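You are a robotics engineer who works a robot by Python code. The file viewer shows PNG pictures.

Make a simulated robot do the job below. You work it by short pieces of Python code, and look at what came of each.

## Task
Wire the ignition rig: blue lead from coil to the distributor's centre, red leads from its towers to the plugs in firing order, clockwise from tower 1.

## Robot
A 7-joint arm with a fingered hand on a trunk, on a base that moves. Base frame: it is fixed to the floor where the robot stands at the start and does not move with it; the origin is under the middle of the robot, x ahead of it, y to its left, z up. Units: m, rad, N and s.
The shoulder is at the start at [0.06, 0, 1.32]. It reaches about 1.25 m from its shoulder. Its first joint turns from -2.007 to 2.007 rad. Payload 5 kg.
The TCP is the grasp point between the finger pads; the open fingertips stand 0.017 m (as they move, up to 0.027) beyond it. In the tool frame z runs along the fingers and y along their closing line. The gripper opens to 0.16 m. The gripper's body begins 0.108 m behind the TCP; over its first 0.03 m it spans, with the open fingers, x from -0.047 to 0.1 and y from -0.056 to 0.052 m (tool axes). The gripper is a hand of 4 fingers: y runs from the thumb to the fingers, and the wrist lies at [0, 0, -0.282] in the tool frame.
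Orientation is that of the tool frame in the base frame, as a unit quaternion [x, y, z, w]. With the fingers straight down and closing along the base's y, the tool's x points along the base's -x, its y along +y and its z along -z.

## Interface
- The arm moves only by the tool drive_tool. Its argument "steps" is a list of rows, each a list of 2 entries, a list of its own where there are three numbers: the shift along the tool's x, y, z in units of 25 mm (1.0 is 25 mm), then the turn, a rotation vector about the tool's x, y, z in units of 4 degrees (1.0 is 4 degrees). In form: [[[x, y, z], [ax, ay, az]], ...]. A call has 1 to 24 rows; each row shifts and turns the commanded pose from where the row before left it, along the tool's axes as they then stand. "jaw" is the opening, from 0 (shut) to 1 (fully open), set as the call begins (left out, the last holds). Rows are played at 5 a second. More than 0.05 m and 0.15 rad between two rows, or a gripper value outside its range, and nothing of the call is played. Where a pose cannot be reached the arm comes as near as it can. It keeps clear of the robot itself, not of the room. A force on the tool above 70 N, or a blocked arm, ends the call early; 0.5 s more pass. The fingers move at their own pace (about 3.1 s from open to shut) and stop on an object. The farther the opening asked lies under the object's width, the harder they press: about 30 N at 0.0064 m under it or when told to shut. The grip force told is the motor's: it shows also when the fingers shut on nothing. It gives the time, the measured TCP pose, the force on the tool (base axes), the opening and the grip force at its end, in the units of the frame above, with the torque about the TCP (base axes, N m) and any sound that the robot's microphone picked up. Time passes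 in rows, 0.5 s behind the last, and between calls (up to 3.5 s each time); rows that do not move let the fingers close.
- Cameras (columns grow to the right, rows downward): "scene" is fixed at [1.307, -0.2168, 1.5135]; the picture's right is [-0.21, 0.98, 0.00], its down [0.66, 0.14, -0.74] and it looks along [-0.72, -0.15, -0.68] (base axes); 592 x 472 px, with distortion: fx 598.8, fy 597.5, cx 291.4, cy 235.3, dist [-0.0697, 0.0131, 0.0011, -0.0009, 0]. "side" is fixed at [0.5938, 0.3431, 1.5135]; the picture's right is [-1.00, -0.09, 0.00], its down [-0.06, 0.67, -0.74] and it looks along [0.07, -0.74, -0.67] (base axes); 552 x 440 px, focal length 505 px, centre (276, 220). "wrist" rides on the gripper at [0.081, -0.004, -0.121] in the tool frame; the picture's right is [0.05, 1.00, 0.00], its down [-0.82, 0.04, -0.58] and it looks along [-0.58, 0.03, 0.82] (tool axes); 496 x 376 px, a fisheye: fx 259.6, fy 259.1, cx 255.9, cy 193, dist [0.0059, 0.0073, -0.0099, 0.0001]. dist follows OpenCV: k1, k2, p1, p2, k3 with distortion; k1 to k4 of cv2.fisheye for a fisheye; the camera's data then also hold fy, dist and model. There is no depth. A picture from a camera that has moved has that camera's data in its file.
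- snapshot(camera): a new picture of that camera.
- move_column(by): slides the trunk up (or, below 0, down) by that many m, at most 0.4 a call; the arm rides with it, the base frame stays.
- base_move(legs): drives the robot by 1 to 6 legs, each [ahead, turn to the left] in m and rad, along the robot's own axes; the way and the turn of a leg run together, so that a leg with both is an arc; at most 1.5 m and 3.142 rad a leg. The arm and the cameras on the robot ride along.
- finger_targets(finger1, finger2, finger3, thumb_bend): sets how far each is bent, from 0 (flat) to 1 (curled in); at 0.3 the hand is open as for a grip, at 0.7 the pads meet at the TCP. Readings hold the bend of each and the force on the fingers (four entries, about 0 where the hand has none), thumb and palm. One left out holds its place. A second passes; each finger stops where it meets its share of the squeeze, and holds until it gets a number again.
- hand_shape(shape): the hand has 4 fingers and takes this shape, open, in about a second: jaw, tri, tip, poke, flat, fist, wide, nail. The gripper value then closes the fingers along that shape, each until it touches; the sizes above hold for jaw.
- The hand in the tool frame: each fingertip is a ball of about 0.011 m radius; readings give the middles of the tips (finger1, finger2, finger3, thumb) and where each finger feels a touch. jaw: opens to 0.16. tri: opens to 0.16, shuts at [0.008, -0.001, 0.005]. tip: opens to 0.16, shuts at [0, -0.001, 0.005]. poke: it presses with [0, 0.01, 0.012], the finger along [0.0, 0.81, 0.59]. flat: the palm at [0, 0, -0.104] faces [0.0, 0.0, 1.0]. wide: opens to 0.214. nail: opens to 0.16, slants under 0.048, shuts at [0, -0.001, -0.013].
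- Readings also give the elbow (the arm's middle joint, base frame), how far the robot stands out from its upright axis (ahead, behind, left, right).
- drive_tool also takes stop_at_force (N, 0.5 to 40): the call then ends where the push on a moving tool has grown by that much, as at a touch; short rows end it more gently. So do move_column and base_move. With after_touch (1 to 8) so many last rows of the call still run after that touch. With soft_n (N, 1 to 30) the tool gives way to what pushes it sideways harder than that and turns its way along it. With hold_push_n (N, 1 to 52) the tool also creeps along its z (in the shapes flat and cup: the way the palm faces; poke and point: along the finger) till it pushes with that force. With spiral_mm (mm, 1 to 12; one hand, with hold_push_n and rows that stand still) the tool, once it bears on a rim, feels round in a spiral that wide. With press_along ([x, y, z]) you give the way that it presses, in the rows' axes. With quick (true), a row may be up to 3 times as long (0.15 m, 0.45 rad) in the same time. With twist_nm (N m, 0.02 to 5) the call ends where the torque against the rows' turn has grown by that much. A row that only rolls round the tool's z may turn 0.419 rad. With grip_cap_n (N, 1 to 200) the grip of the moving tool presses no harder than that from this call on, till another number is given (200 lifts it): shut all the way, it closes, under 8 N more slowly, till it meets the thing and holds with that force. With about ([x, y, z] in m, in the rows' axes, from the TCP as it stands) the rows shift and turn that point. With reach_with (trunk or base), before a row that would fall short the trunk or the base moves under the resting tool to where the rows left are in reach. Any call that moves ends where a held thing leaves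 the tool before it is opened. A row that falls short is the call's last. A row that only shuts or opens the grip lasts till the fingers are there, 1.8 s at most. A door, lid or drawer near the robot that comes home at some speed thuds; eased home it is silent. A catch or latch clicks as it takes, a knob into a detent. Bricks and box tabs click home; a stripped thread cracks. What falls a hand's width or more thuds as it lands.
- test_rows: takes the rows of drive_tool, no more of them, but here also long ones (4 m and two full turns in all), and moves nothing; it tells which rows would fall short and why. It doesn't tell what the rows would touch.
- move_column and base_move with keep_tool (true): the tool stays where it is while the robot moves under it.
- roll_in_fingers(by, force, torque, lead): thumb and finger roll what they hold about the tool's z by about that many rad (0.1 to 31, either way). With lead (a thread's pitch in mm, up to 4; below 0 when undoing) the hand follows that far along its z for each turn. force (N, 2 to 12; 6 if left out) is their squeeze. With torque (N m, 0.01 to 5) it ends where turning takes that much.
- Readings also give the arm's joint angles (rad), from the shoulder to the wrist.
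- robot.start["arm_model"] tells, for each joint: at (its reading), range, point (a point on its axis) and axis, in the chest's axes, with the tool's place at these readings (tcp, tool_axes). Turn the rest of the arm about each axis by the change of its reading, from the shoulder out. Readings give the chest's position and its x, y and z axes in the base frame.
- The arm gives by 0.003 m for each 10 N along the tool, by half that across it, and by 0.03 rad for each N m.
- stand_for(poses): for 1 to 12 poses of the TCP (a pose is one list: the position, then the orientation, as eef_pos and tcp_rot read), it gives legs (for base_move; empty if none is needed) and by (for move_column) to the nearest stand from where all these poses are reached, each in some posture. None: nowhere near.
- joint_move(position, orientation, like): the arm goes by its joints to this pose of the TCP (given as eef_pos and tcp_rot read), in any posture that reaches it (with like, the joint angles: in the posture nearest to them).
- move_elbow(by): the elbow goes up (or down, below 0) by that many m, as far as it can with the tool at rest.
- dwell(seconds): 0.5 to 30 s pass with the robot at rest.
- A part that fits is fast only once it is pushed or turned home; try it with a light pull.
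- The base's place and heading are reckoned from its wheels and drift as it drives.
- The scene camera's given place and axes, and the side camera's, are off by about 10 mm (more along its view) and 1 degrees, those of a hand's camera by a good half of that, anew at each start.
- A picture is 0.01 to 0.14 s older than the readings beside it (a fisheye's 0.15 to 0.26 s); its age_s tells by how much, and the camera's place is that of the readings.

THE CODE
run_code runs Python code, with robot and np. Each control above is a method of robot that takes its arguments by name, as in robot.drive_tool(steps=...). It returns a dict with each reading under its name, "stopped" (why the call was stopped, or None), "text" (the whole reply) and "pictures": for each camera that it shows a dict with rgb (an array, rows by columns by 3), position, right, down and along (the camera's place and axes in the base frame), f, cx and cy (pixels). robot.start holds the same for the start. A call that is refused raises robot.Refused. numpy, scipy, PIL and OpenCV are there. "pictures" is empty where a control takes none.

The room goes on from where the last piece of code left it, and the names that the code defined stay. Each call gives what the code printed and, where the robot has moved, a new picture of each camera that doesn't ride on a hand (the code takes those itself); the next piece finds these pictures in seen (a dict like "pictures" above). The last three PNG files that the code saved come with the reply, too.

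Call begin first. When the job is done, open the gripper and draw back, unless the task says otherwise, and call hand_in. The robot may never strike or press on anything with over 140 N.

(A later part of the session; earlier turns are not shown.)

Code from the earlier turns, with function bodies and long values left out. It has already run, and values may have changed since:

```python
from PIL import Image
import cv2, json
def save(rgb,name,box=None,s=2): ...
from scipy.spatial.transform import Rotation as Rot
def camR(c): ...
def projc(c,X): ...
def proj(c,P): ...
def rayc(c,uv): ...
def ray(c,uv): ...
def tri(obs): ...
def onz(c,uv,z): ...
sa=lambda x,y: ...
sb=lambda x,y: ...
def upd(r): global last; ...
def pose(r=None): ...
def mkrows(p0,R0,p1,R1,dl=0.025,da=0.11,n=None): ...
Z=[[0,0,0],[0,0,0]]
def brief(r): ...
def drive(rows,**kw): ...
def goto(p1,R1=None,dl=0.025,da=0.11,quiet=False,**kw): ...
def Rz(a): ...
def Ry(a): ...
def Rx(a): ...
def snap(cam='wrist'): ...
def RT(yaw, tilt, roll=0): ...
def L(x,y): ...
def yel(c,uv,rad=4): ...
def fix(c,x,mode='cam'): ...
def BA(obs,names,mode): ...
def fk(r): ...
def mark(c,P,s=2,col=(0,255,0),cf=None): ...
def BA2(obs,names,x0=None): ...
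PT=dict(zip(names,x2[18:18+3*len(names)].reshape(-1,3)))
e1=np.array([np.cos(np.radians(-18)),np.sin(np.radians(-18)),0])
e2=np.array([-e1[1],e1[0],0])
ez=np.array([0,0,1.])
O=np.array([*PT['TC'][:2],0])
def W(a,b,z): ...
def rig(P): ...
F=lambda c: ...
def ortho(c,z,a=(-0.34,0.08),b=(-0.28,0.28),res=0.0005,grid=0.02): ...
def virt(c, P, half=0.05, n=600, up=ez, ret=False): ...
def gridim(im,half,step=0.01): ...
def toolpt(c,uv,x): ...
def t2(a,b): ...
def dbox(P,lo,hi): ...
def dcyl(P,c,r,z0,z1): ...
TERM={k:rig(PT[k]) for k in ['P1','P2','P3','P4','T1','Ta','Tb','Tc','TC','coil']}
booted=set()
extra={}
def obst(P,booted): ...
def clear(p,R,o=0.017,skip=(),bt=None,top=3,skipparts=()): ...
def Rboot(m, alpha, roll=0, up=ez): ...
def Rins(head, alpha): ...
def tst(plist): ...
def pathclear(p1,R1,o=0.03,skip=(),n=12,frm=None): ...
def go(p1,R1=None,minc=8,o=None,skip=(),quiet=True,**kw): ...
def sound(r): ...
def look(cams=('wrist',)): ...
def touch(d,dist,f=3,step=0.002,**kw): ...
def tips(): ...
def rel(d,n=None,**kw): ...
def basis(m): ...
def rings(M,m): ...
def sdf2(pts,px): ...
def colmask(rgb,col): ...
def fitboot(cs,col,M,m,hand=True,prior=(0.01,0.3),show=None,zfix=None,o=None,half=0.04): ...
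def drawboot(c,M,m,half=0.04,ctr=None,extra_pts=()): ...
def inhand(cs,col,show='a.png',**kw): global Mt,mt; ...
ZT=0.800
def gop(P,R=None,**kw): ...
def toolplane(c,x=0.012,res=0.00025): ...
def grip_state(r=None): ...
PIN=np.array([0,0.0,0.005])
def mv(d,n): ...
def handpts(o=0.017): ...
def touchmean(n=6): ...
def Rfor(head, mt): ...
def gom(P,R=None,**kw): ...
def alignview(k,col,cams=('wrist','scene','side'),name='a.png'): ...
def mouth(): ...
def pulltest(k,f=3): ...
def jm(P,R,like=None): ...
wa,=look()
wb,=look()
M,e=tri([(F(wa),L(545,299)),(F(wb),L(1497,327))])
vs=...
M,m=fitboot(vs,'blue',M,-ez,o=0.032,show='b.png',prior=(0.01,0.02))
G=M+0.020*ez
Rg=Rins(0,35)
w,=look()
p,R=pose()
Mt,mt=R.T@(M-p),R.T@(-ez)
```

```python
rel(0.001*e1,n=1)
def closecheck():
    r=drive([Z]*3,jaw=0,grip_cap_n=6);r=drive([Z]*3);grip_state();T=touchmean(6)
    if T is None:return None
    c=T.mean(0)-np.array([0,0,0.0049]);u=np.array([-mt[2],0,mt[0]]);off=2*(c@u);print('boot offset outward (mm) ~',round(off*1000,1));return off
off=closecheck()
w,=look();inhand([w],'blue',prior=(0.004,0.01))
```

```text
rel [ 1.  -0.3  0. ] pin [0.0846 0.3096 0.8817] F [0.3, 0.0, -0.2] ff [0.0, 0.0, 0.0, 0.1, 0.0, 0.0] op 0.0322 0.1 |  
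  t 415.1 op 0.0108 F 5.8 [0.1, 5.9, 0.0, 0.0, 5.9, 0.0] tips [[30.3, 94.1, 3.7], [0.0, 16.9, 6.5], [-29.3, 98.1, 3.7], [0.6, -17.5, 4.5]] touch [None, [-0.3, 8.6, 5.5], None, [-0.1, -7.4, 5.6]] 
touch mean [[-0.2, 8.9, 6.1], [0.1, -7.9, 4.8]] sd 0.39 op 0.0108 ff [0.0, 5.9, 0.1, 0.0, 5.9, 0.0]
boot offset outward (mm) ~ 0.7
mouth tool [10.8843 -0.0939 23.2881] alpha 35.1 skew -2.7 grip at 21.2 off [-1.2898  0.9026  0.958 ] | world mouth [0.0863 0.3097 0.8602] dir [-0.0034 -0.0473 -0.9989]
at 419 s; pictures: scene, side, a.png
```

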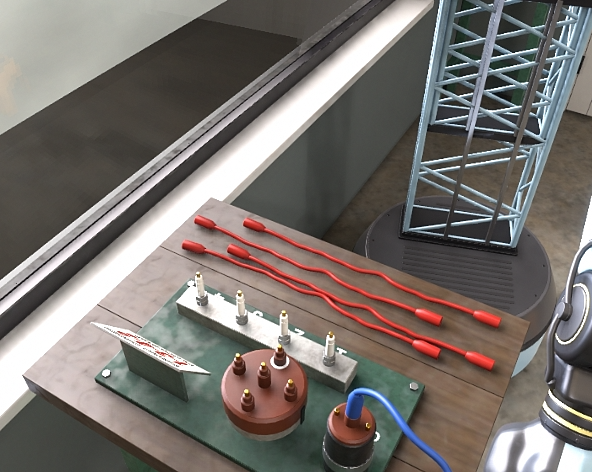

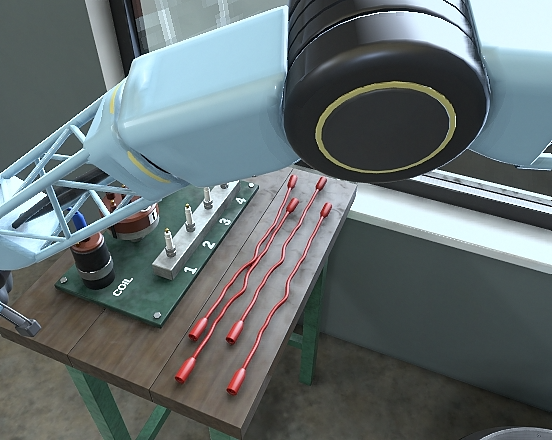

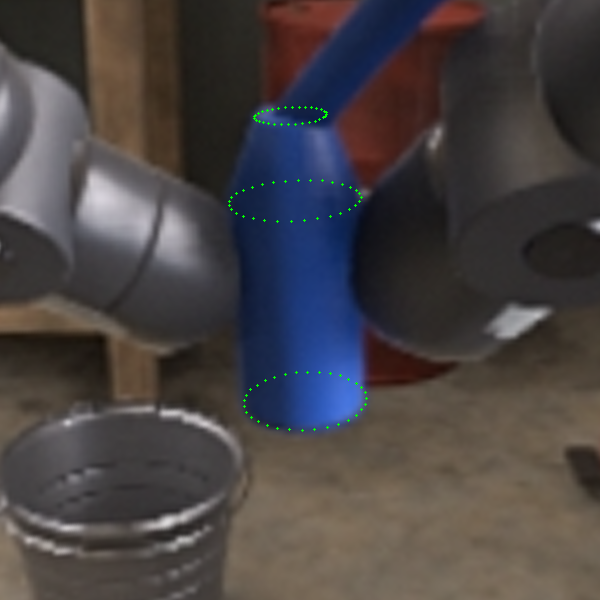

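```python
drive([Z]*3,jaw=0,grip_cap_n=25);grip_state()
def around(c,phi,rad,z): return W(c[0]+rad*np.cos(np.radians(phi)),c[1]+rad*np.sin(np.radians(phi)),z)
for phi,rad,z,h in((85,.20,.92,0),(110,.19,.96,0),(140,.18,.985,0),(170,.18,.99,0),(200,.17,.99,15)):
    gop(around(TERM['coil'],phi,rad,z),Rins(h,35),dl=0.012,da=0.06)
grip_state()
w,=look();save(w['rgb'],'b.png')
```

```text
t 419.6 op 0.0119 F 25.0 [0.0, 22.1, 0.0, 0.0, 22.3, 0.0] tips [[29.7, 95.2, 3.3], [-0.1, 15.9, 5.8], [-30.2, 96.3, 4.1], [-0.6, -16.6, 4.4]] touch [None, [0.3, 10.0, 4.1], None, [-0.5, -7.3, 4.1]] 
at [0.0168 0.3131 0.9203] err 1.0mm 0.0deg clr (71.5, 'nail', 'table', np.float64(0.0)) F [0.7, 0.2, -1.4] q [-0.187, 1.204, -0.302, 1.225, 0.099, 0.171, -1.194]  {'touch': [None, [0.0003, 0.0098, 0.0054], None, [-0.0001, -0.0077, 0.005]]}
at [-0.0646  0.2939  0.9603] err 0.9mm 0.0deg clr (108.7, 't', 'coilb', np.float64(0.0)) F [0.3, 0.3, -0.7] q [-0.241, 1.023, -0.309, 1.553, 0.079, 0.028, -1.183]  {'touch': [None, [0.0001, 0.0092, 0.0054], None, [0.0007, -0.0076, 0.004]]}
at [-0.1366  0.2314  0.9841] err 2.0mm 0.1deg clr (134.5, 'ttip', 'coilb', np.float64(0.36)) F [-0.5, 0.1, 0.1] q [-0.194, 0.876, -0.283, 1.829, 0.021, -0.117, -1.203]  {'touch': [None, [0.0001, 0.0095, 0.005], None, [-0.0004, -0.0076, 0.0038]]}
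at [-0.1781  0.1461  0.992 ] err 2.1mm 0.1deg clr (129.8, 'nail', 'P1', np.float64(1.0)) F [-2.2, 0.1, -0.2] q [-0.033, 0.796, -0.216, 1.991, -0.07, -0.232, -1.255]  {'touch': [None, [0.0001, 0.0087, 0.0055], None, [-0.0007, -0.0087, 0.0043]]}
at [-0.1592  0.0565  0.987 ] err 3.1mm 0.4deg clr (83.8, 'nail', 'P1', np.float64(1.0)) F [-0.2, -0.6, 0.8] q [0.457, 0.805, 0.115, 1.95, -0.529, -0.218, -1.372]  {'touch': [None, [-0.0003, 0.0088, 0.0045], None, [0.0, -0.0081, 0.004]]}
  t 430.0 op 0.0119 F 24.9 [0.1, 22.3, 0.0, 0.0, 22.4, 0.0] tips [[29.7, 95.2, 3.3], [-0.1, 15.9, 5.8], [-30.6, 94.5, 3.5], [-0.6, -16.6, 4.4]] touch [None, [-0.3, 8.8, 4.5], None, [0.0, -8.1, 4.0]]
at 431 s; pictures: scene, side, b.png
```

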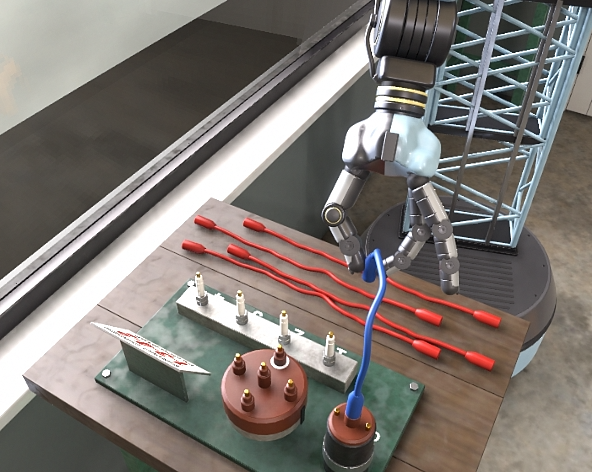

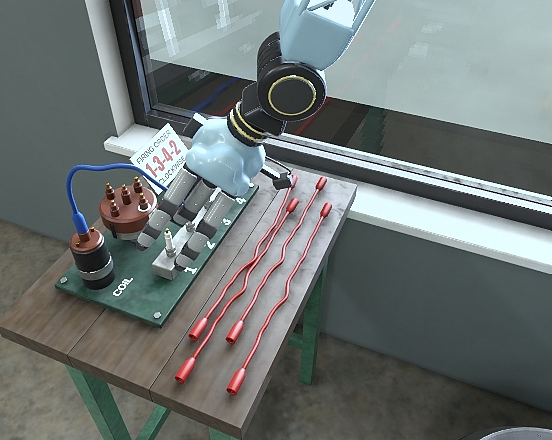

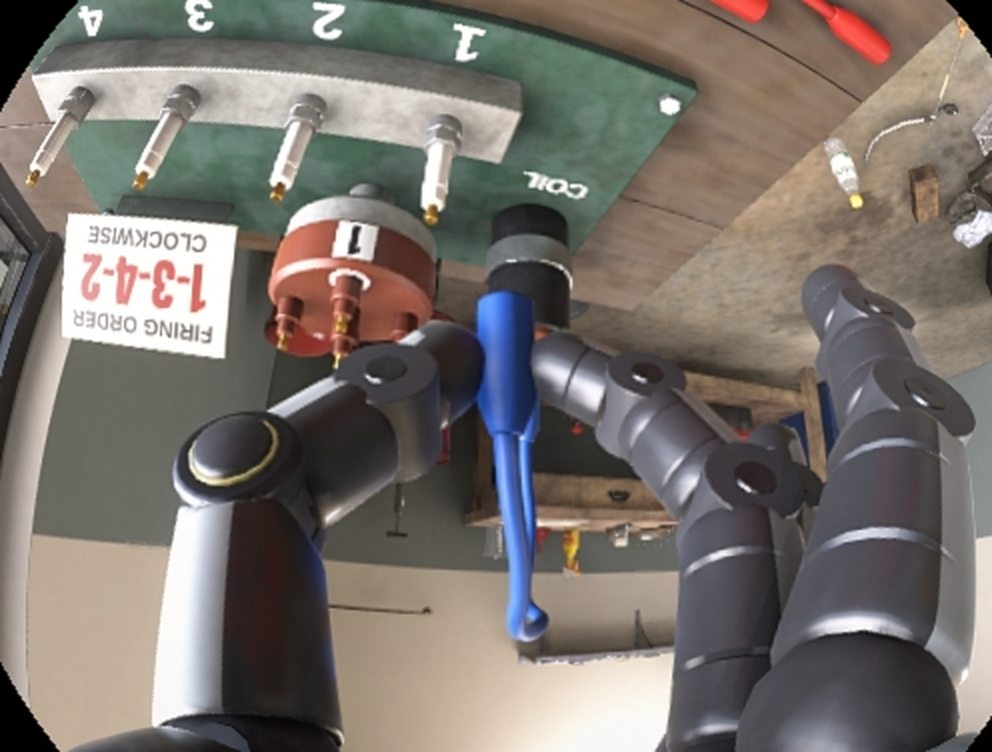

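```python
gop(W(-.08,.01,.99),Rins(35,35),dl=0.012,da=0.06)
w,sc=look(('wrist','scene'));inhand([w,sc],'blue',prior=(0.002,0.05),show='c.png')
def setgrasp(al,s=None):
    # take skew and sideways place from the picture, and the rest from the pinch's geometry
    global Mt,mt
    s=s or (Mt-PIN)@mt;my=mt[1];y=Mt[1]
    mt=np.array([np.sin(np.radians(al)),my,np.cos(np.radians(al))]);mt/=np.linalg.norm(mt)
    Mt=np.array([s*mt[0],y,0.0047+s*mt[2]]);print('Mt',Mt*1000,'mt',mt)
setgrasp(35)
Ri=Rfor(45,mt)
gom(PT['TC']+0.035*ez,Ri,dl=0.012,da=0.06);gom(PT['TC']+0.008*ez,Ri,dl=0.006,skip=('TC',))
cs=alignview('TC','blue')
```

```text
at [-0.0808  0.0086  0.9921] err 2.6mm 0.2deg clr (51.4, 'nail', 'T1', np.float64(1.0)) F [-0.9, 0.2, -1.2] q [1.063, 1.152, 0.862, 1.623, -0.942, 0.298, -1.754]  {'touch': [None, [0.0002, 0.0089, 0.0045], None, [0.0, -0.0065, 0.004]]}
mouth tool [11.4475 -1.0408 20.8037] alpha 39.2 skew -2.3 grip at 19.5 off [-0.8677 -0.2473  0.6942] | world mouth [-0.0806  0.0079  0.9728] dir [-0.0327 -0.0751 -0.9966]
Mt [11.1805 -1.0408 20.6674] mt [ 0.5731 -0.0406  0.8185]
at [-0.0002 -0.0006  0.9889] err 2.3mm 0.3deg clr (36.9, 'nail', 'TC', np.float64(0.82)) F [-0.4, -0.7, 0.6] q [1.044, 1.414, 1.119, 1.227, -0.857, 0.684, -2.176]  {'touch': [None, [-0.0007, 0.0093, 0.005], None, [0.0, -0.0064, 0.0037]]}
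   mouth [-0.0001 -0.0009  0.9696]
at [0.0011 0.0033 0.965 ] err 3.3mm 0.5deg clr (26.4, 'nail', 'Tb', np.float64(1.0)) F [-0.4, -0.8, -0.6] q [1.033, 1.447, 1.108, 1.21, -0.862, 0.67, -2.201]  {'touch': [None, [0.0009, 0.009, 0.0048], None, [0.0007, -0.0073, 0.0036]]}
   mouth [0.0011 0.003  0.9457]
at 437 s; pictures: scene, side, c.png, a.png
```

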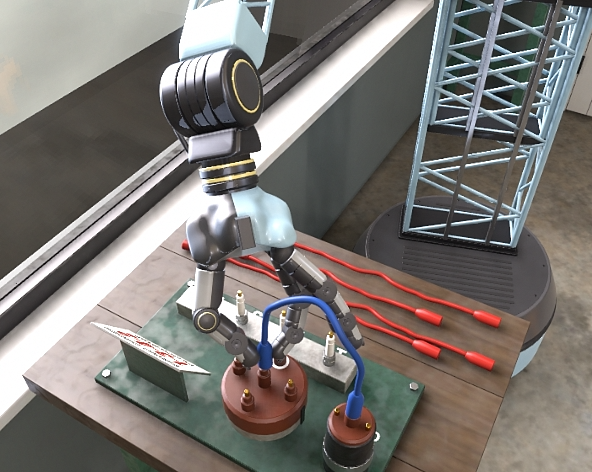

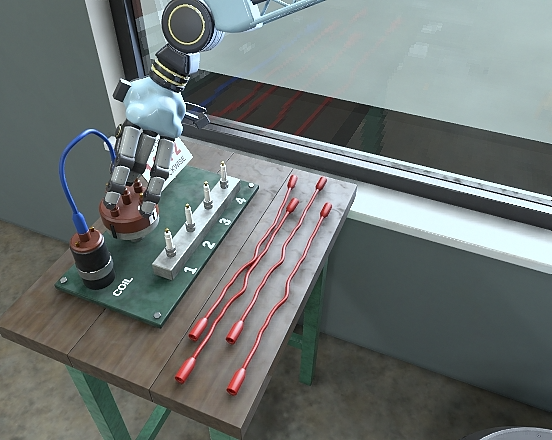

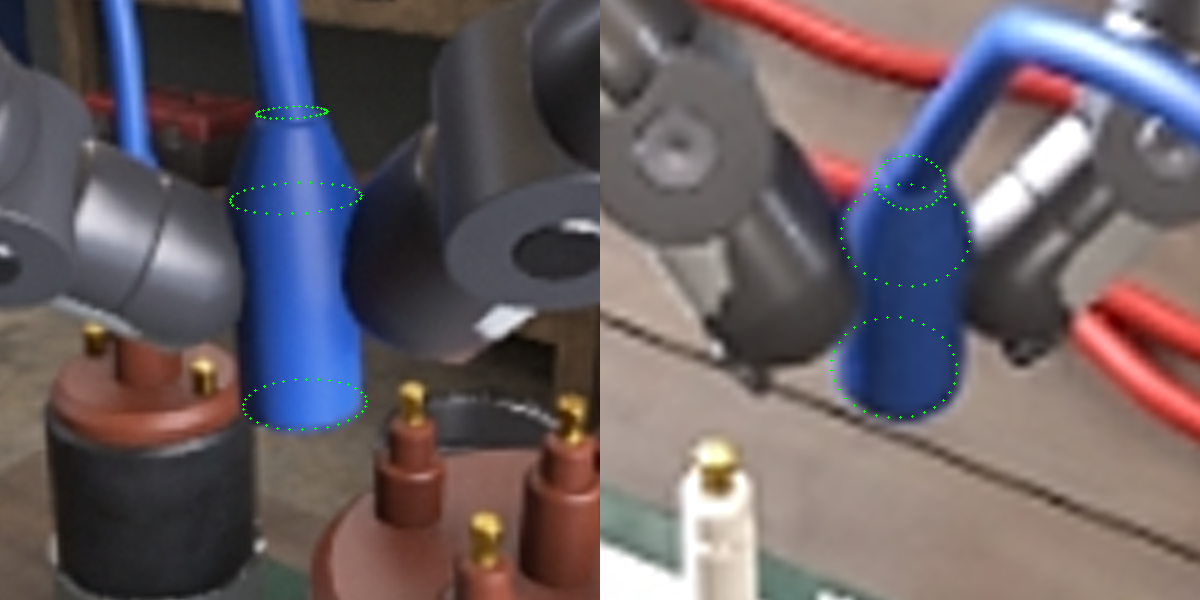

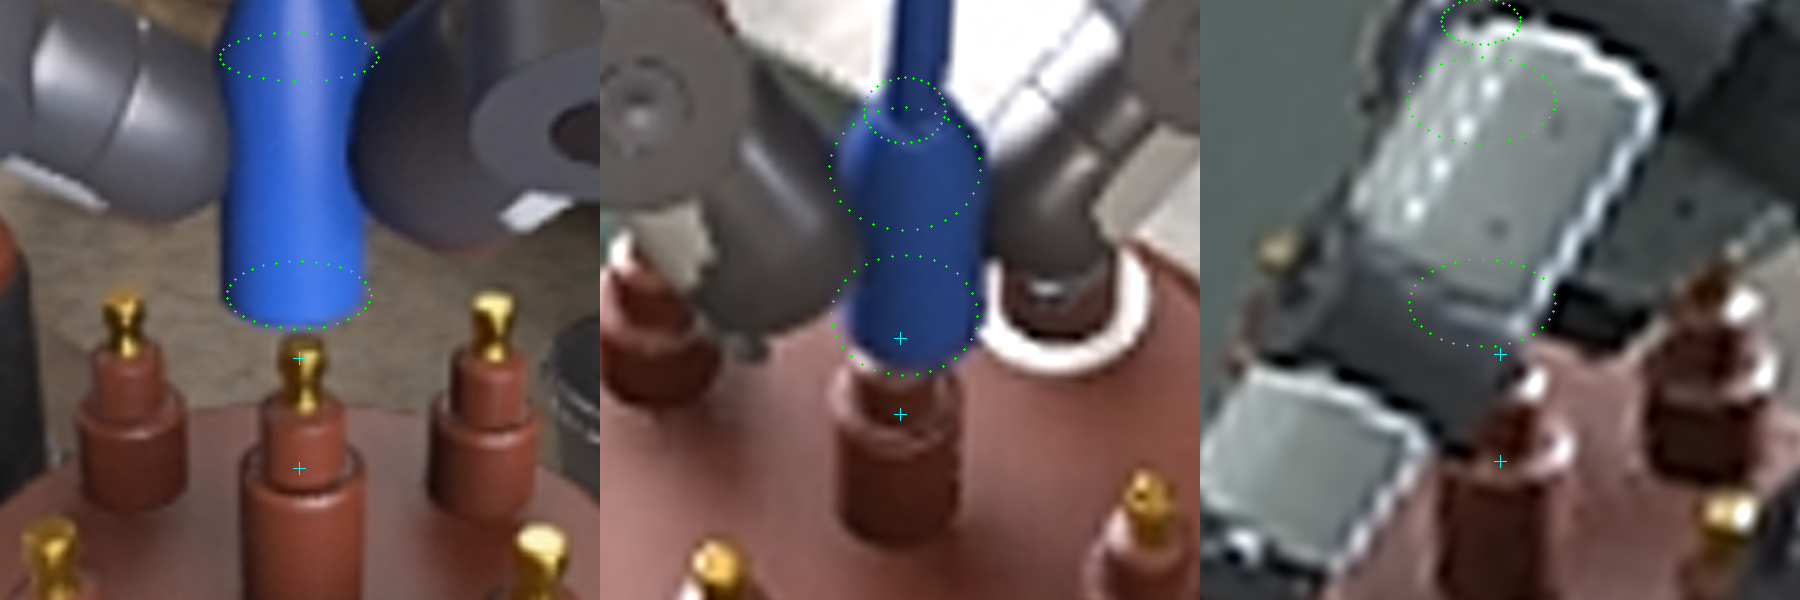

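```python
def nudge(right=0,fwd=0,up=0):
    p,R=pose();hd=R[:,2]*[1,1,0];hd/=np.linalg.norm(hd);lf=np.cross(ez,hd)
    drive(mkrows(p,R,p+(-right*lf+fwd*hd+up*ez)/1000,R,n=2))
def press(k,f,dist,step=0.001):
    p,R=pose();n=min(24,int(np.ceil(dist/step)));r=drive(mkrows(p,R,p-dist*ez,R,n=n),stop_at_force=f)
    print('press',f,'mouth-PT',((rig(mouth())-TERM[k])*1000).round(1),'F',r['contact_force'],'T',r['ft_torque'],'ff',r['finger forces'],'HEARD',r.get('heard'),'|',(r['stopped'] or '')[:40]);return r
nudge(1.0,-1.8,-2)
press('TC',4,0.024)
cs=alignview('TC','blue')
```

```text
press 4 mouth-PT [-0.9 -0.4 -7. ] F [-0.7, -1.5, -0.1] T [-0.03, 0.02, 0.0] ff [0.1, 23.0, 0.1, 0.1, 23.8, 0.0] HEARD None | stopped in row 16: the force on the tool
at 442 s; pictures: scene, side, a.png
```

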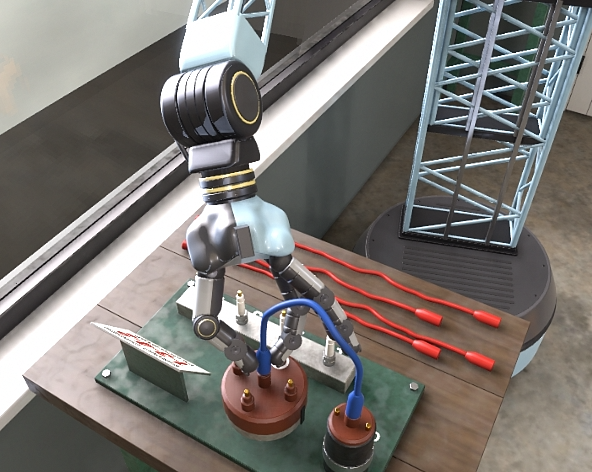

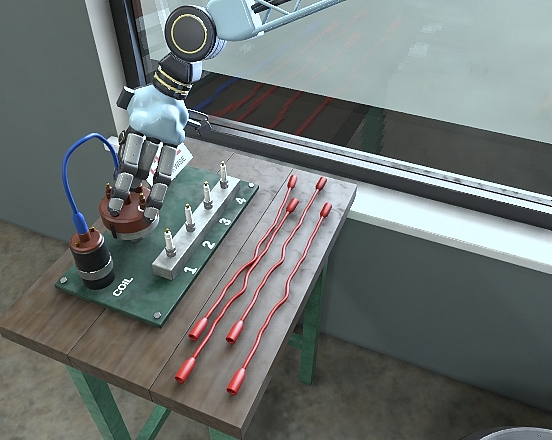

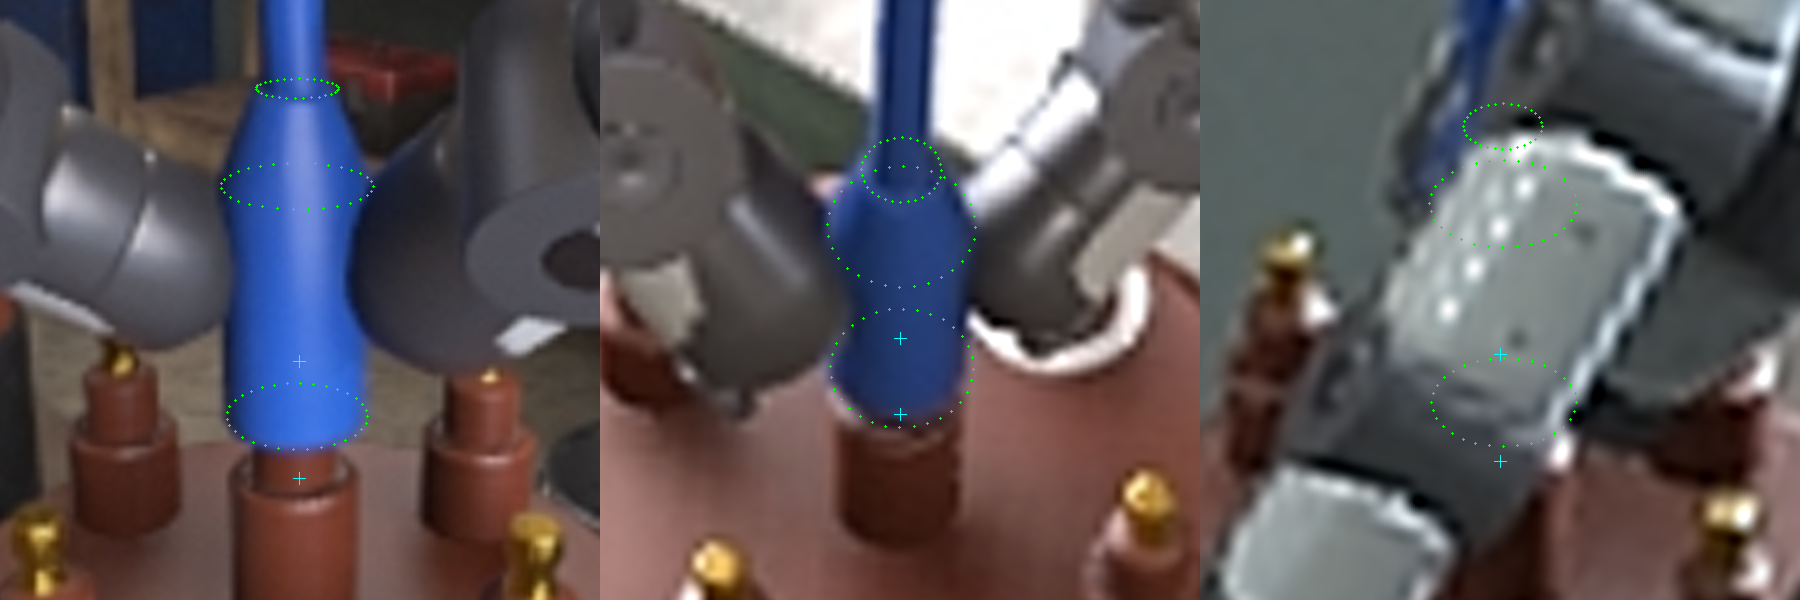

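```python
r=press('TC',12,0.014,0.0007)
cs=alignview('TC','blue')
if r.get('heard'): pulltest('TC',4)
```

```text
press 12 mouth-PT [ -0.1  -1.9 -11.8] F [-2.7, -1.1, -2.6] T [-0.02, 0.03, 0.01] ff [0.0, 24.0, 0.0, 0.1, 23.9, 0.1] HEARD snap | stopped in row 16: the force on the tool
touch: moved 0.2 pin [-0.0004 -0.0013  0.9444] F [0.2, -3.3, -2.5] ff [0.1, 22.6, 0.0, 0.0, 24.9, 0.1] op 0.0118 | stopped in row 4: the force on the tool changed by as much as was asked; the commanded pose now lies on the row's line, as far along as the tool got {'touch': [None, [0.0005, 0.0079, 0.0056], None, [0.0002, -0.0083, 0.0037]], 'stopped in row 4': "the force on the tool changed by as much as was asked; the commanded pose now lies on the row's line, as far along as the tool got"}
pull: rose 0.2 stopped None
touch: moved 0.2 pin [-0.0002 -0.0014  0.9442] F [-0.3, -2.0, -0.2] ff [0.0, 22.9, 0.0, 0.1, 24.8, 0.0] op 0.0118 | stopped in row 7: the force on the tool changed by as much as was asked; the commanded pose now lies on the row's line, as far along as the tool got {'touch': [None, [0.0, 0.0093, 0.0051], None, [-0.0004, -0.0086, 0.0037]], 'stopped in row 7': "the force on the tool changed by as much as was asked; the commanded pose now lies on the row's line, as far along as the tool got"}
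reseat mouth-PT [ -0.1978  -1.7008 -11.8471] None
at 450 s; pictures: scene, side, a.png
```

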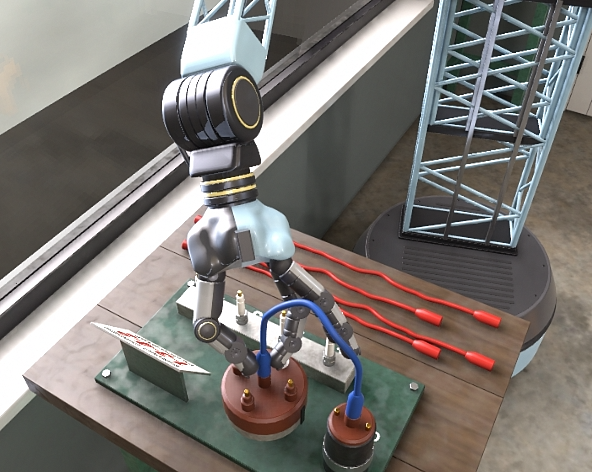

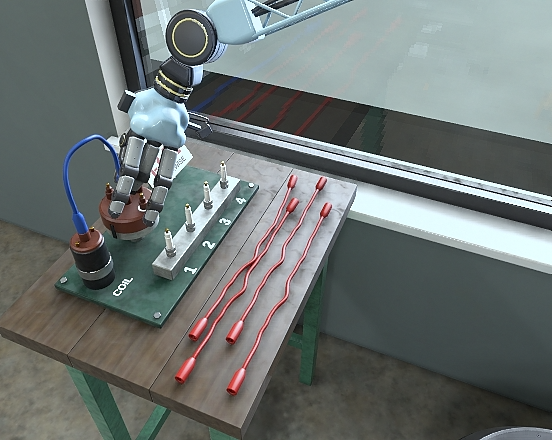

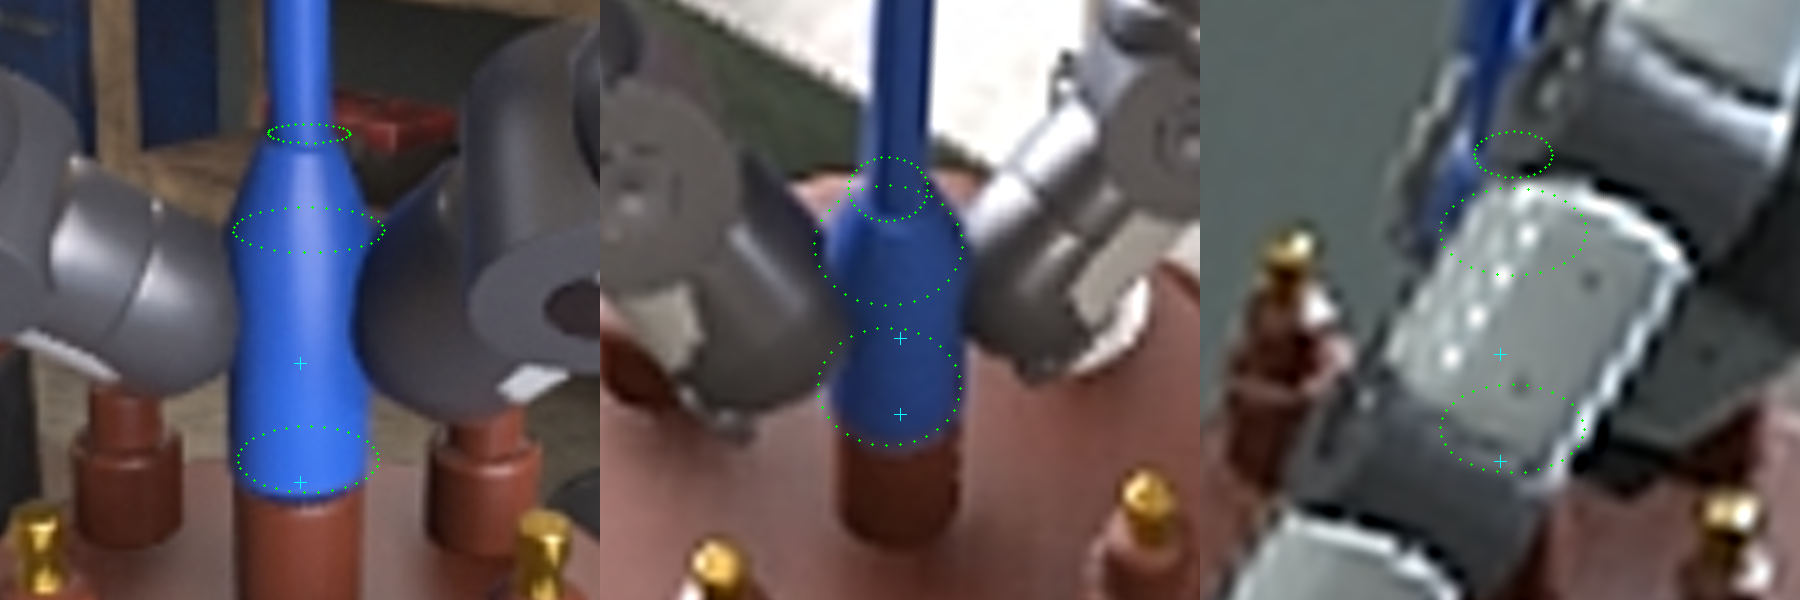

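```python
def release(k,j=0.16,back=0.035,up=0.04):
    drive([Z]*2,jaw=j);drive([Z]*3);grip_state();booted.add(k)
    p,R=pose();hd=R[:,2]*[1,1,0];hd/=np.linalg.norm(hd)
    go(p-back*hd+up*ez,R,skip=(k,),dl=0.008,minc=2,stop_at_force=8)
release('TC')
w,sc,sd_=look(('wrist','scene','side'))
Image.fromarray(np.hstack([virt(c,PT['TC']+0.005*ez,0.045) for c in(w,sc,sd_)])).save('a.png')
p,R=pose();go(p-0.08*(Rz(45)@e1)+0.06*ez,R)
gop(W(-.25,0.0,1.06),Rins(0,30))
w,sc,sd_=look(('wrist','scene','side'))
Image.fromarray(np.hstack([virt(c,W(0,.05,.99),0.12) for c in(w,sc,sd_)])).save('b.png')
```

```text
t 452.1 op 0.0275 F 0.0 [0.1, 0.0, 0.0, 0.0, 0.0, 0.0] tips [[30.1, 122.0, -13.6], [-0.2, 24.3, 6.3], [-29.6, 124.1, -15.3], [-0.4, -26.0, 4.2]] touch [] 
at [-0.0217 -0.0269  0.9831] err 2.1mm 0.4deg clr (9.6, 'nail', 'Tb', np.float64(0.0)) F [-0.3, 0.3, -0.6] q [1.105, 1.401, 1.105, 1.292, -0.843, 0.66, -2.211]  
at [-0.0789 -0.0835  1.0424] err 0.8mm 0.3deg clr (24.3, 'nail', 'TC', np.float64(0.0)) F [0.9, 0.0, -0.3] q [1.269, 1.299, 1.147, 1.456, -0.806, 0.682, -2.229]  
at [-0.2494 -0.0009  1.0617] err 2.0mm 0.4deg clr (115.4, 'nail', 'TC', np.float64(0.0)) F [-0.4, 0.2, -0.2] q [0.391, 0.565, -0.016, 2.161, -0.496, -0.117, -1.157]
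at 460 s; pictures: scene, side, a.png, b.png
```

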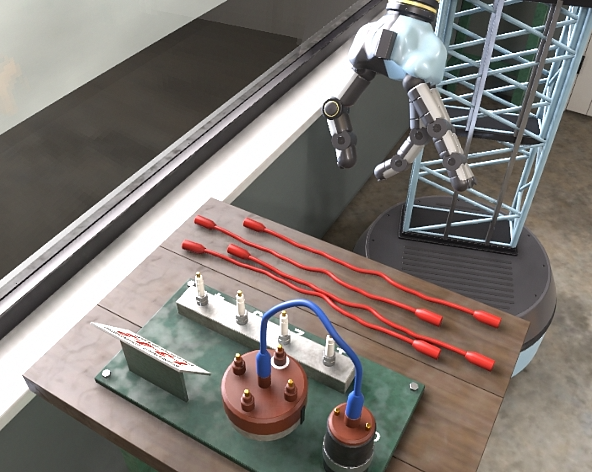

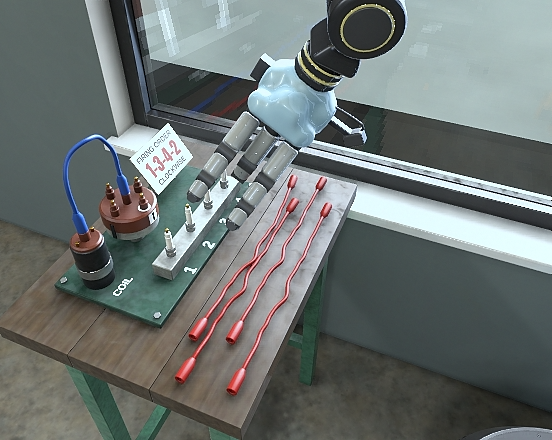

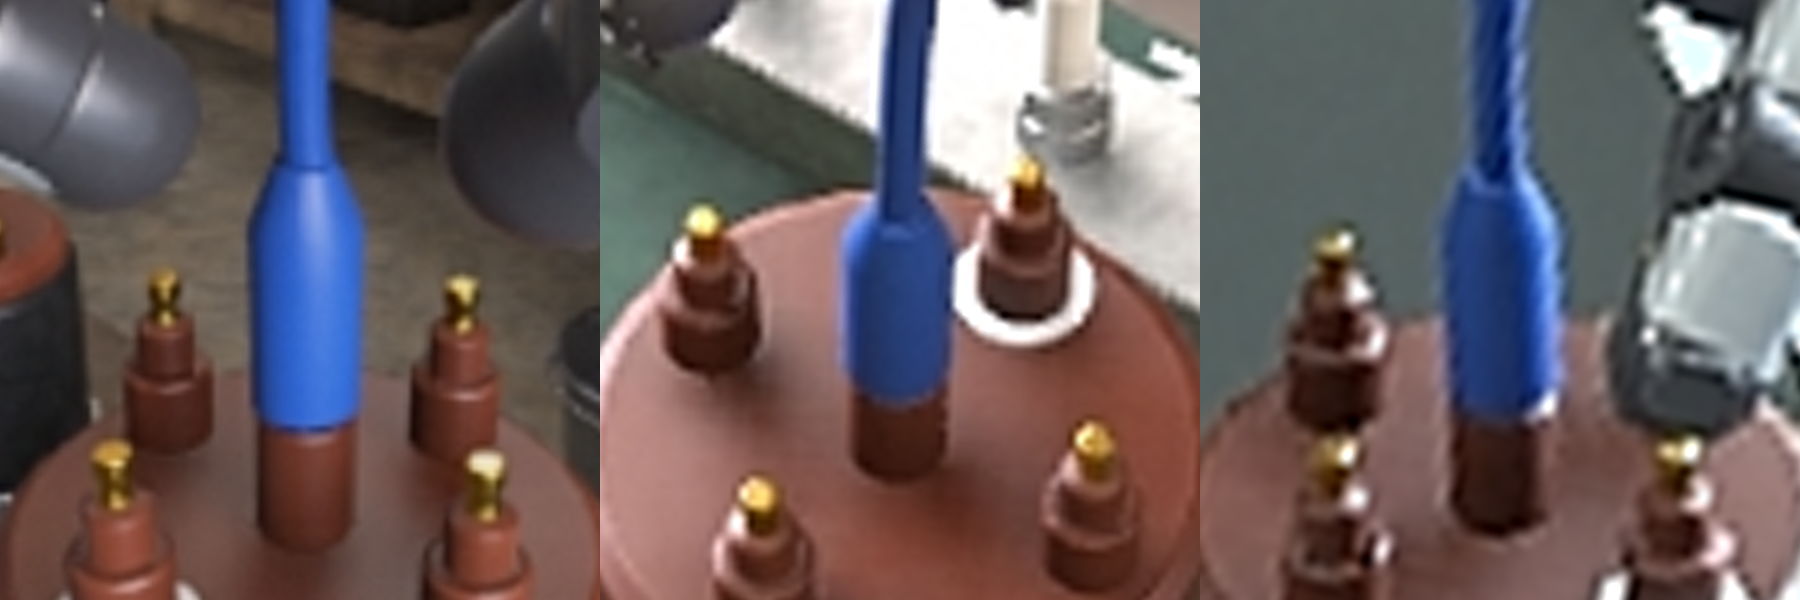

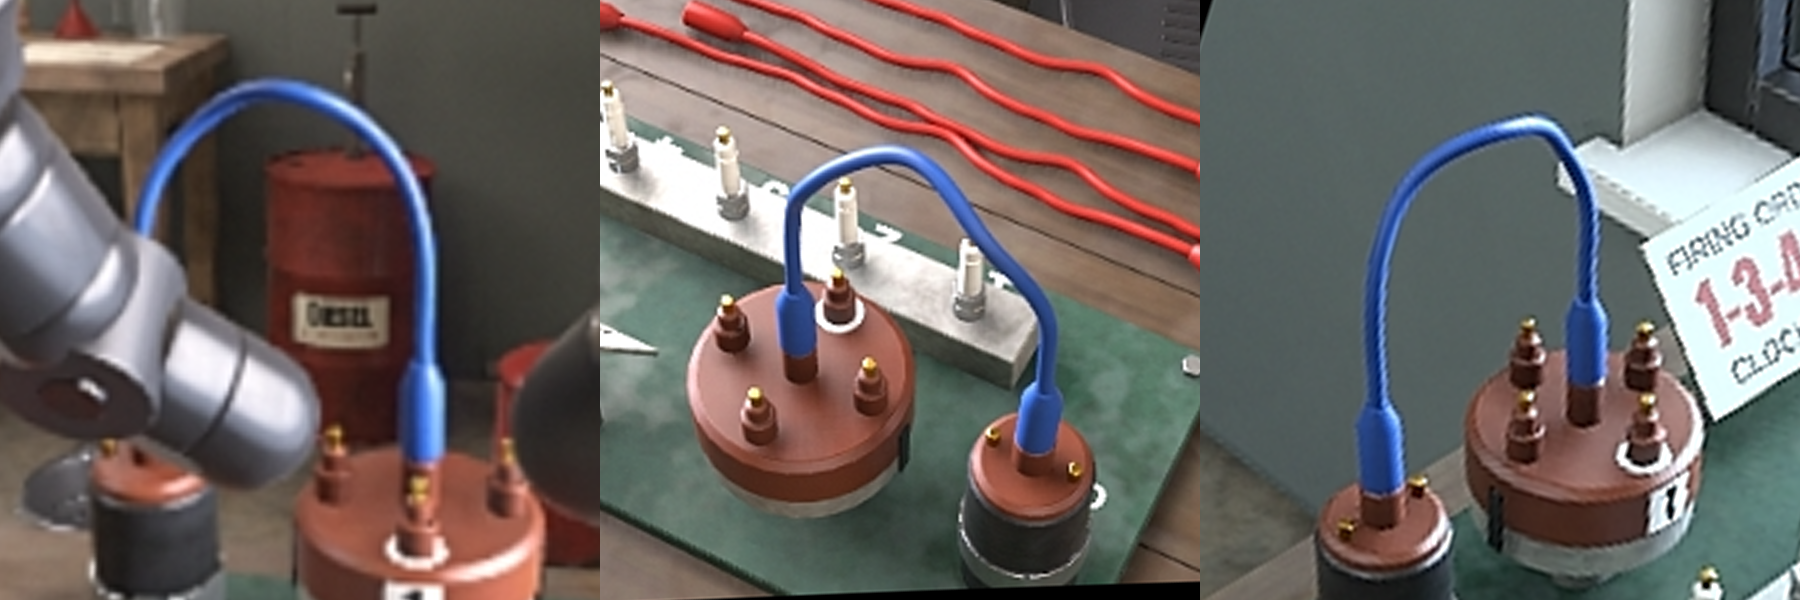

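```python
gop(W(-.27,-.12,1.0),Rins(-90,0));wa,=look()
gop(W(-.27,-.27,0.90),Rins(-90,0));wb,=look()
save(np.hstack([wa['rgb'],wb['rgb']]),'a.png',None,2)
print(rig(F(wa)['position']),rig(F(wb)['position']))
```

```text
Traceback (most recent call last):
  File "code57", line 2, in <module>
    gop(W(-.27,-.12,1.0),Rins(-90,0));wa,=look()
    ~~~^^^^^^^^^^^^^^^^^^^^^^^^^^^^^^
  File "code23", line 5, in gop
    return go(P-R@PIN,R,**kw)
  File "code17", line 7, in go
    pc=pathclear(np.array(p1),R1,o or max(last['opening'],0.017),skip)
  File "code17", line 3, in pathclear
    p0,R0=frm or pose();rv=Rot.from_matrix(R0.T@R1).as_rotvec()
                           ~~~~~~~~~~~~~~~^^^^^^^^^
ValueError: Non-positive determinant (left-handed or null coordinate frame) in rotation matrix 0: [[ 0.      0.      0.4984]
 [ 0.      0.     -0.001 ]
 [ 0.      0.      0.867 ]].
at 460 s; pictures: none, as the robot has not moved
```

```python
def Rboot(m,alpha,roll=0,up=ez):
    m=m/np.linalg.norm(m);u=up-m*(up@m);u/=np.linalg.norm(u);u=Rot.from_rotvec(m*np.radians(roll)).apply(u)
    a=np.radians(abs(alpha));z=np.cos(a)*m-np.sin(a)*u;x=(1 if alpha>=0 else -1)*(np.sin(a)*m+np.cos(a)*u)
    return np.array([x,np.cross(z,x),z]).T
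t=np.linspace(0,np.pi,12)
extra['blue']=(np.vstack([[[0,0,z] for z in np.arange(.96,1.02,.01)],np.stack([0*t,.057-.057*np.cos(t),1.017+.057*np.sin(t)],1),[[0,.115,z] for z in np.arange(.97,1.02,.01)]]),0.006)
gop(W(-.27,-.12,1.0),Rins(-90,0));wa,=look()
gop(W(-.27,-.27,0.90),Rins(-90,0));wb,=look()
save(np.hstack([wa['rgb'],wb['rgb']]),'a.png',None,2)
print(rig(F(wa)['position']),rig(F(wb)['position']))
```

```text
at [-0.2709 -0.1193  0.9998] err 1.1mm 0.4deg clr (107.2, 'i1', 'P3', np.float64(1.0)) F [-0.4, 0.2, -1.0] q [0.429, 0.778, -0.18, 1.777, 0.222, 0.613, -0.428]  
at [-0.2704 -0.2719  0.8995] err 2.0mm 0.4deg clr (51.9, 'i1', 'P4', np.float64(0.73)) F [-0.5, 1.0, 0.2] q [0.672, 1.0, -0.136, 1.581, 0.208, 0.579, -0.611]  
[-0.2704 -0.0363  1.1253] [-0.271  -0.1881  1.0239]
at 466 s; pictures: scene, side, a.png
```

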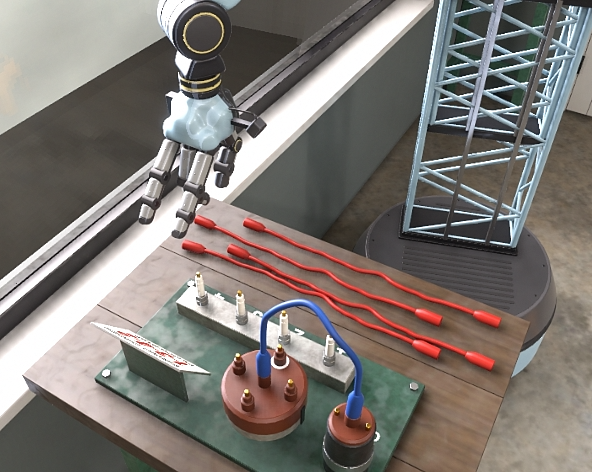

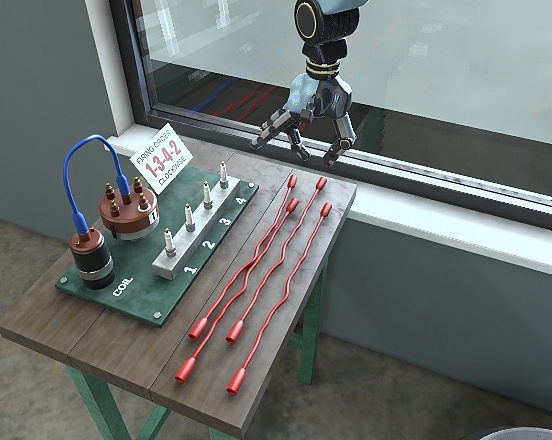

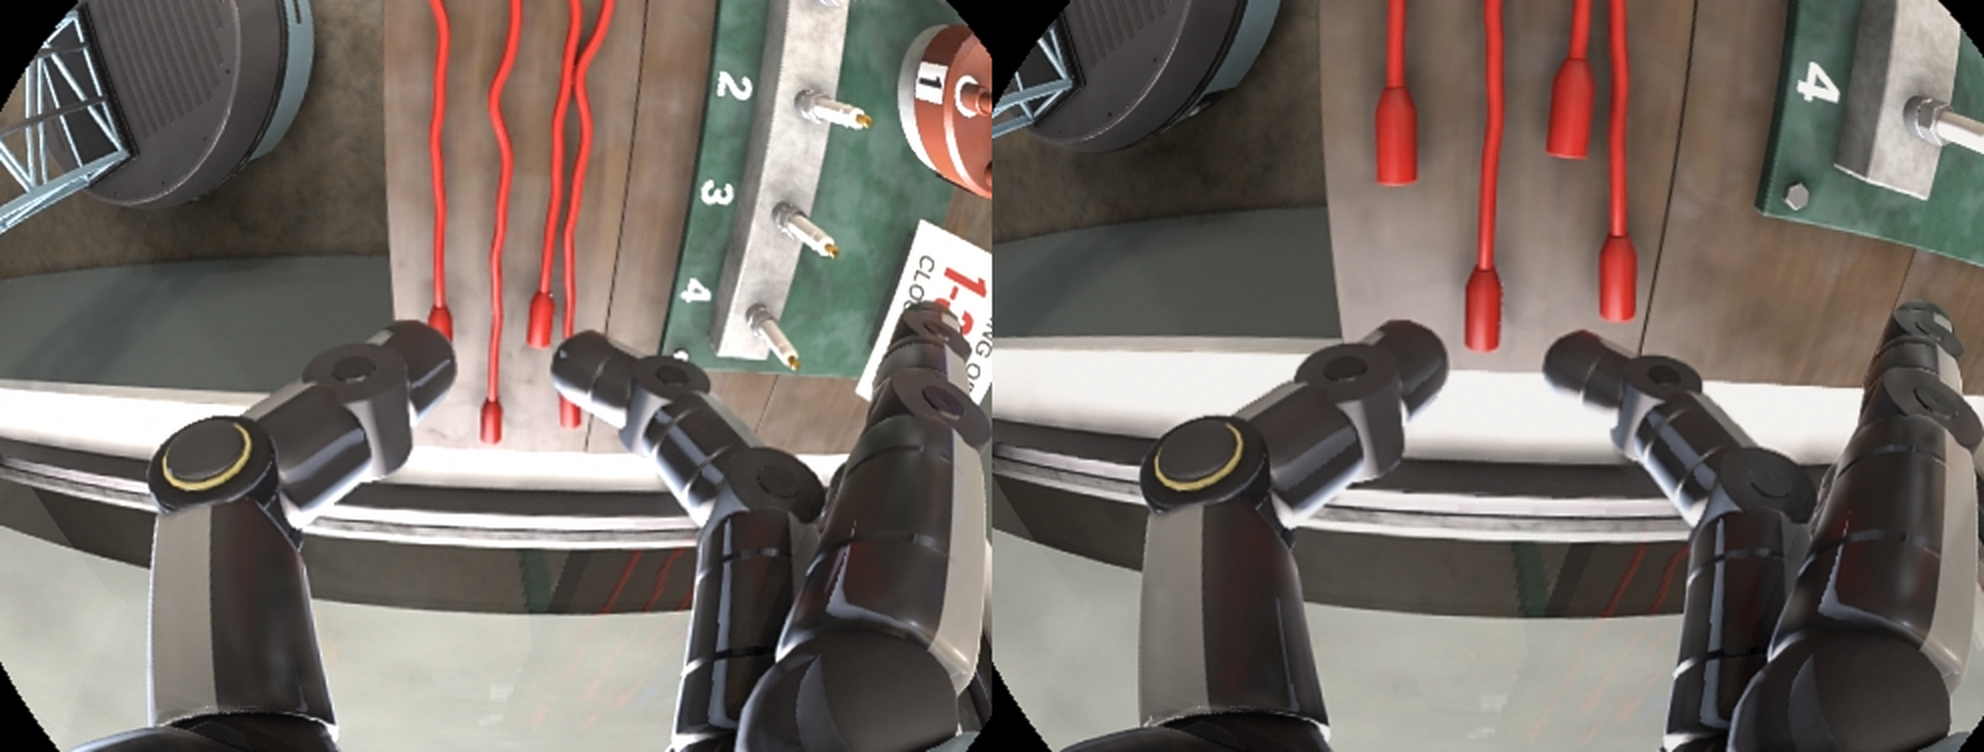

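```python
def line_bz(obs):
    A=[];B=[]
    for c,uv in obs:
        cf=F(c);o=rig(cf['position']);d=rig(O+ray(cf,uv));n=np.array([-d[2],d[1]]);n/=np.linalg.norm(n);A.append(n);B.append(n@o[1:])
    x=np.linalg.lstsq(np.array(A),np.array(B),rcond=None)[0];return x,np.array(A)@x-B
print('sill front top',line_bz([(wa,L(100,394)),(wb,L(1100,349))]))
print('sill/frame',line_bz([(wa,L(540,487)),(wb,L(1540,465))]))
print('glass base',line_bz([(wa,L(540,548)),(wb,L(1540,543))]))
print('table edge',line_bz([(wa,L(540,451)),(wb,L(1500,372))]))
# overlay guesses in the fixed cameras
sc,sd_=snap('scene'),snap('side');ims=[]
for c in(sc,sd_):
    im=cv2.resize(c['rgb'],None,fx=1.6,fy=1.6)
    for o_ in([(wa,L(100,394)),(wb,L(1100,349))],[(wa,L(540,487)),(wb,L(1540,465))],[(wa,L(540,548)),(wb,L(1540,543))]):
        b,z=line_bz(o_)[0]
        for uv in proj(F(c),np.array([W(a,b,z) for a in np.arange(-.9,.3,.04)])):cv2.circle(im,tuple(int(v*1.6) for v in uv),2,(255,0,255),-1)
    ims.append(im[:700])
Image.fromarray(np.hstack(ims)).save('a.png')
```

```text
sill front top (array([-0.4587,  0.6081]), array([0., 0.]))
sill/frame (array([-0.661,  0.545]), array([-0., -0.]))
glass base (array([-0.7933,  0.5726]), array([-0., -0.]))
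table edge (array([-0.3449,  0.7958]), array([0., 0.]))
at 466 s; pictures: a.png
```

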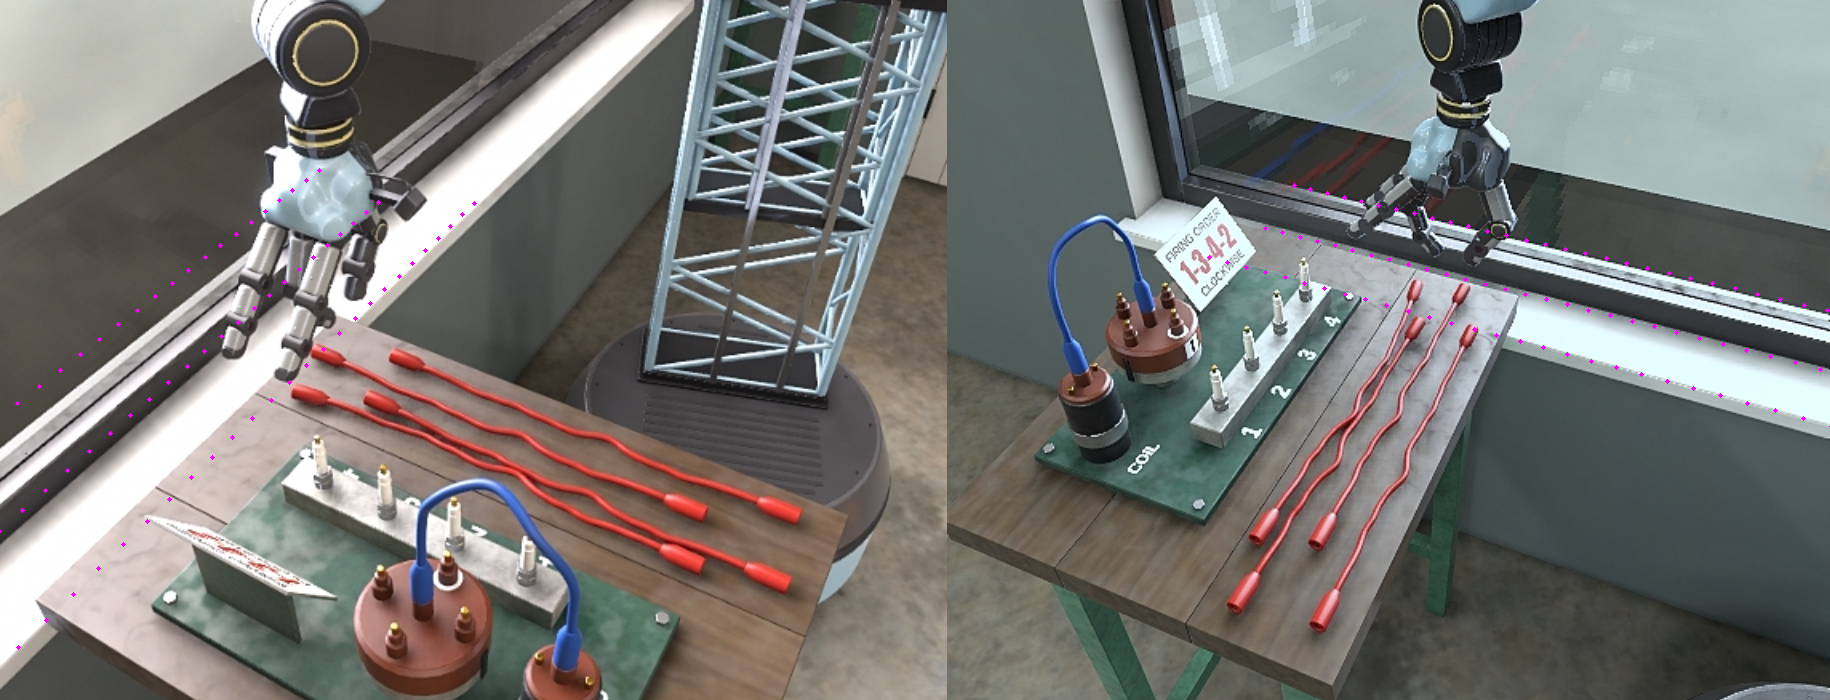

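```python
_ob=obst
def obst(P,booted):
    D=_ob(P,booted);D['wall']=P[:,1]+.55;D['sill']=dbox(P,(-2,-.6,0),(1,-.45,.62));D['table']=dbox(P,(-.35,-.34,.755),(.108,.26,ZT));return D
Rv=Rins(90,0)
gop(W(-.29,-.22,.96),Rins(-90,0));gop(W(-.30,-.22,.96),Rins(0,0));gop(W(-.315,-.22,.93),Rv)
drive([Z],jaw=0.15);gop(W(-.315,-.215,.86),Rv)
w,=look()
M,m=fitboot([w],'red',W(-.315,-.24,.8087),-e2,zfix=.8087,show='b.png');print(rig(M),rig(O+m))
```

```text
at [-0.2903 -0.2183  0.9611] err 2.1mm 0.5deg clr (64.2, 'i1', 'P4', np.float64(0.27)) F [0.5, 1.7, 0.0] q [0.6, 0.85, -0.148, 1.742, 0.206, 0.557, -0.559]  
at [-0.2986 -0.2212  0.958 ] err 2.7mm 0.4deg clr (87.6, 'i1', 'P4', np.float64(0.0)) F [0.0, -1.2, -0.3] q [0.887, 0.853, 0.227, 1.758, -0.325, 0.565, -1.712]  
at [-0.3165 -0.2194  0.9295] err 1.7mm 0.3deg clr (116.5, 'nail', 'table', np.float64(1.0)) F [0.1, 0.0, -0.4] q [1.175, 0.984, 0.607, 1.789, -0.88, 0.67, -2.878]  
at [-0.315  -0.2138  0.8588] err 1.6mm 0.4deg clr (46.5, 'nail', 'table', np.float64(1.0)) F [-0.2, 0.3, 0.6] q [1.121, 1.086, 0.534, 1.751, -0.937, 0.586, -2.829]  
[-0.3154 -0.2396  0.8088] [-0.0017 -0.9999 -0.0143]
at 478 s; pictures: scene, side, b.png
```

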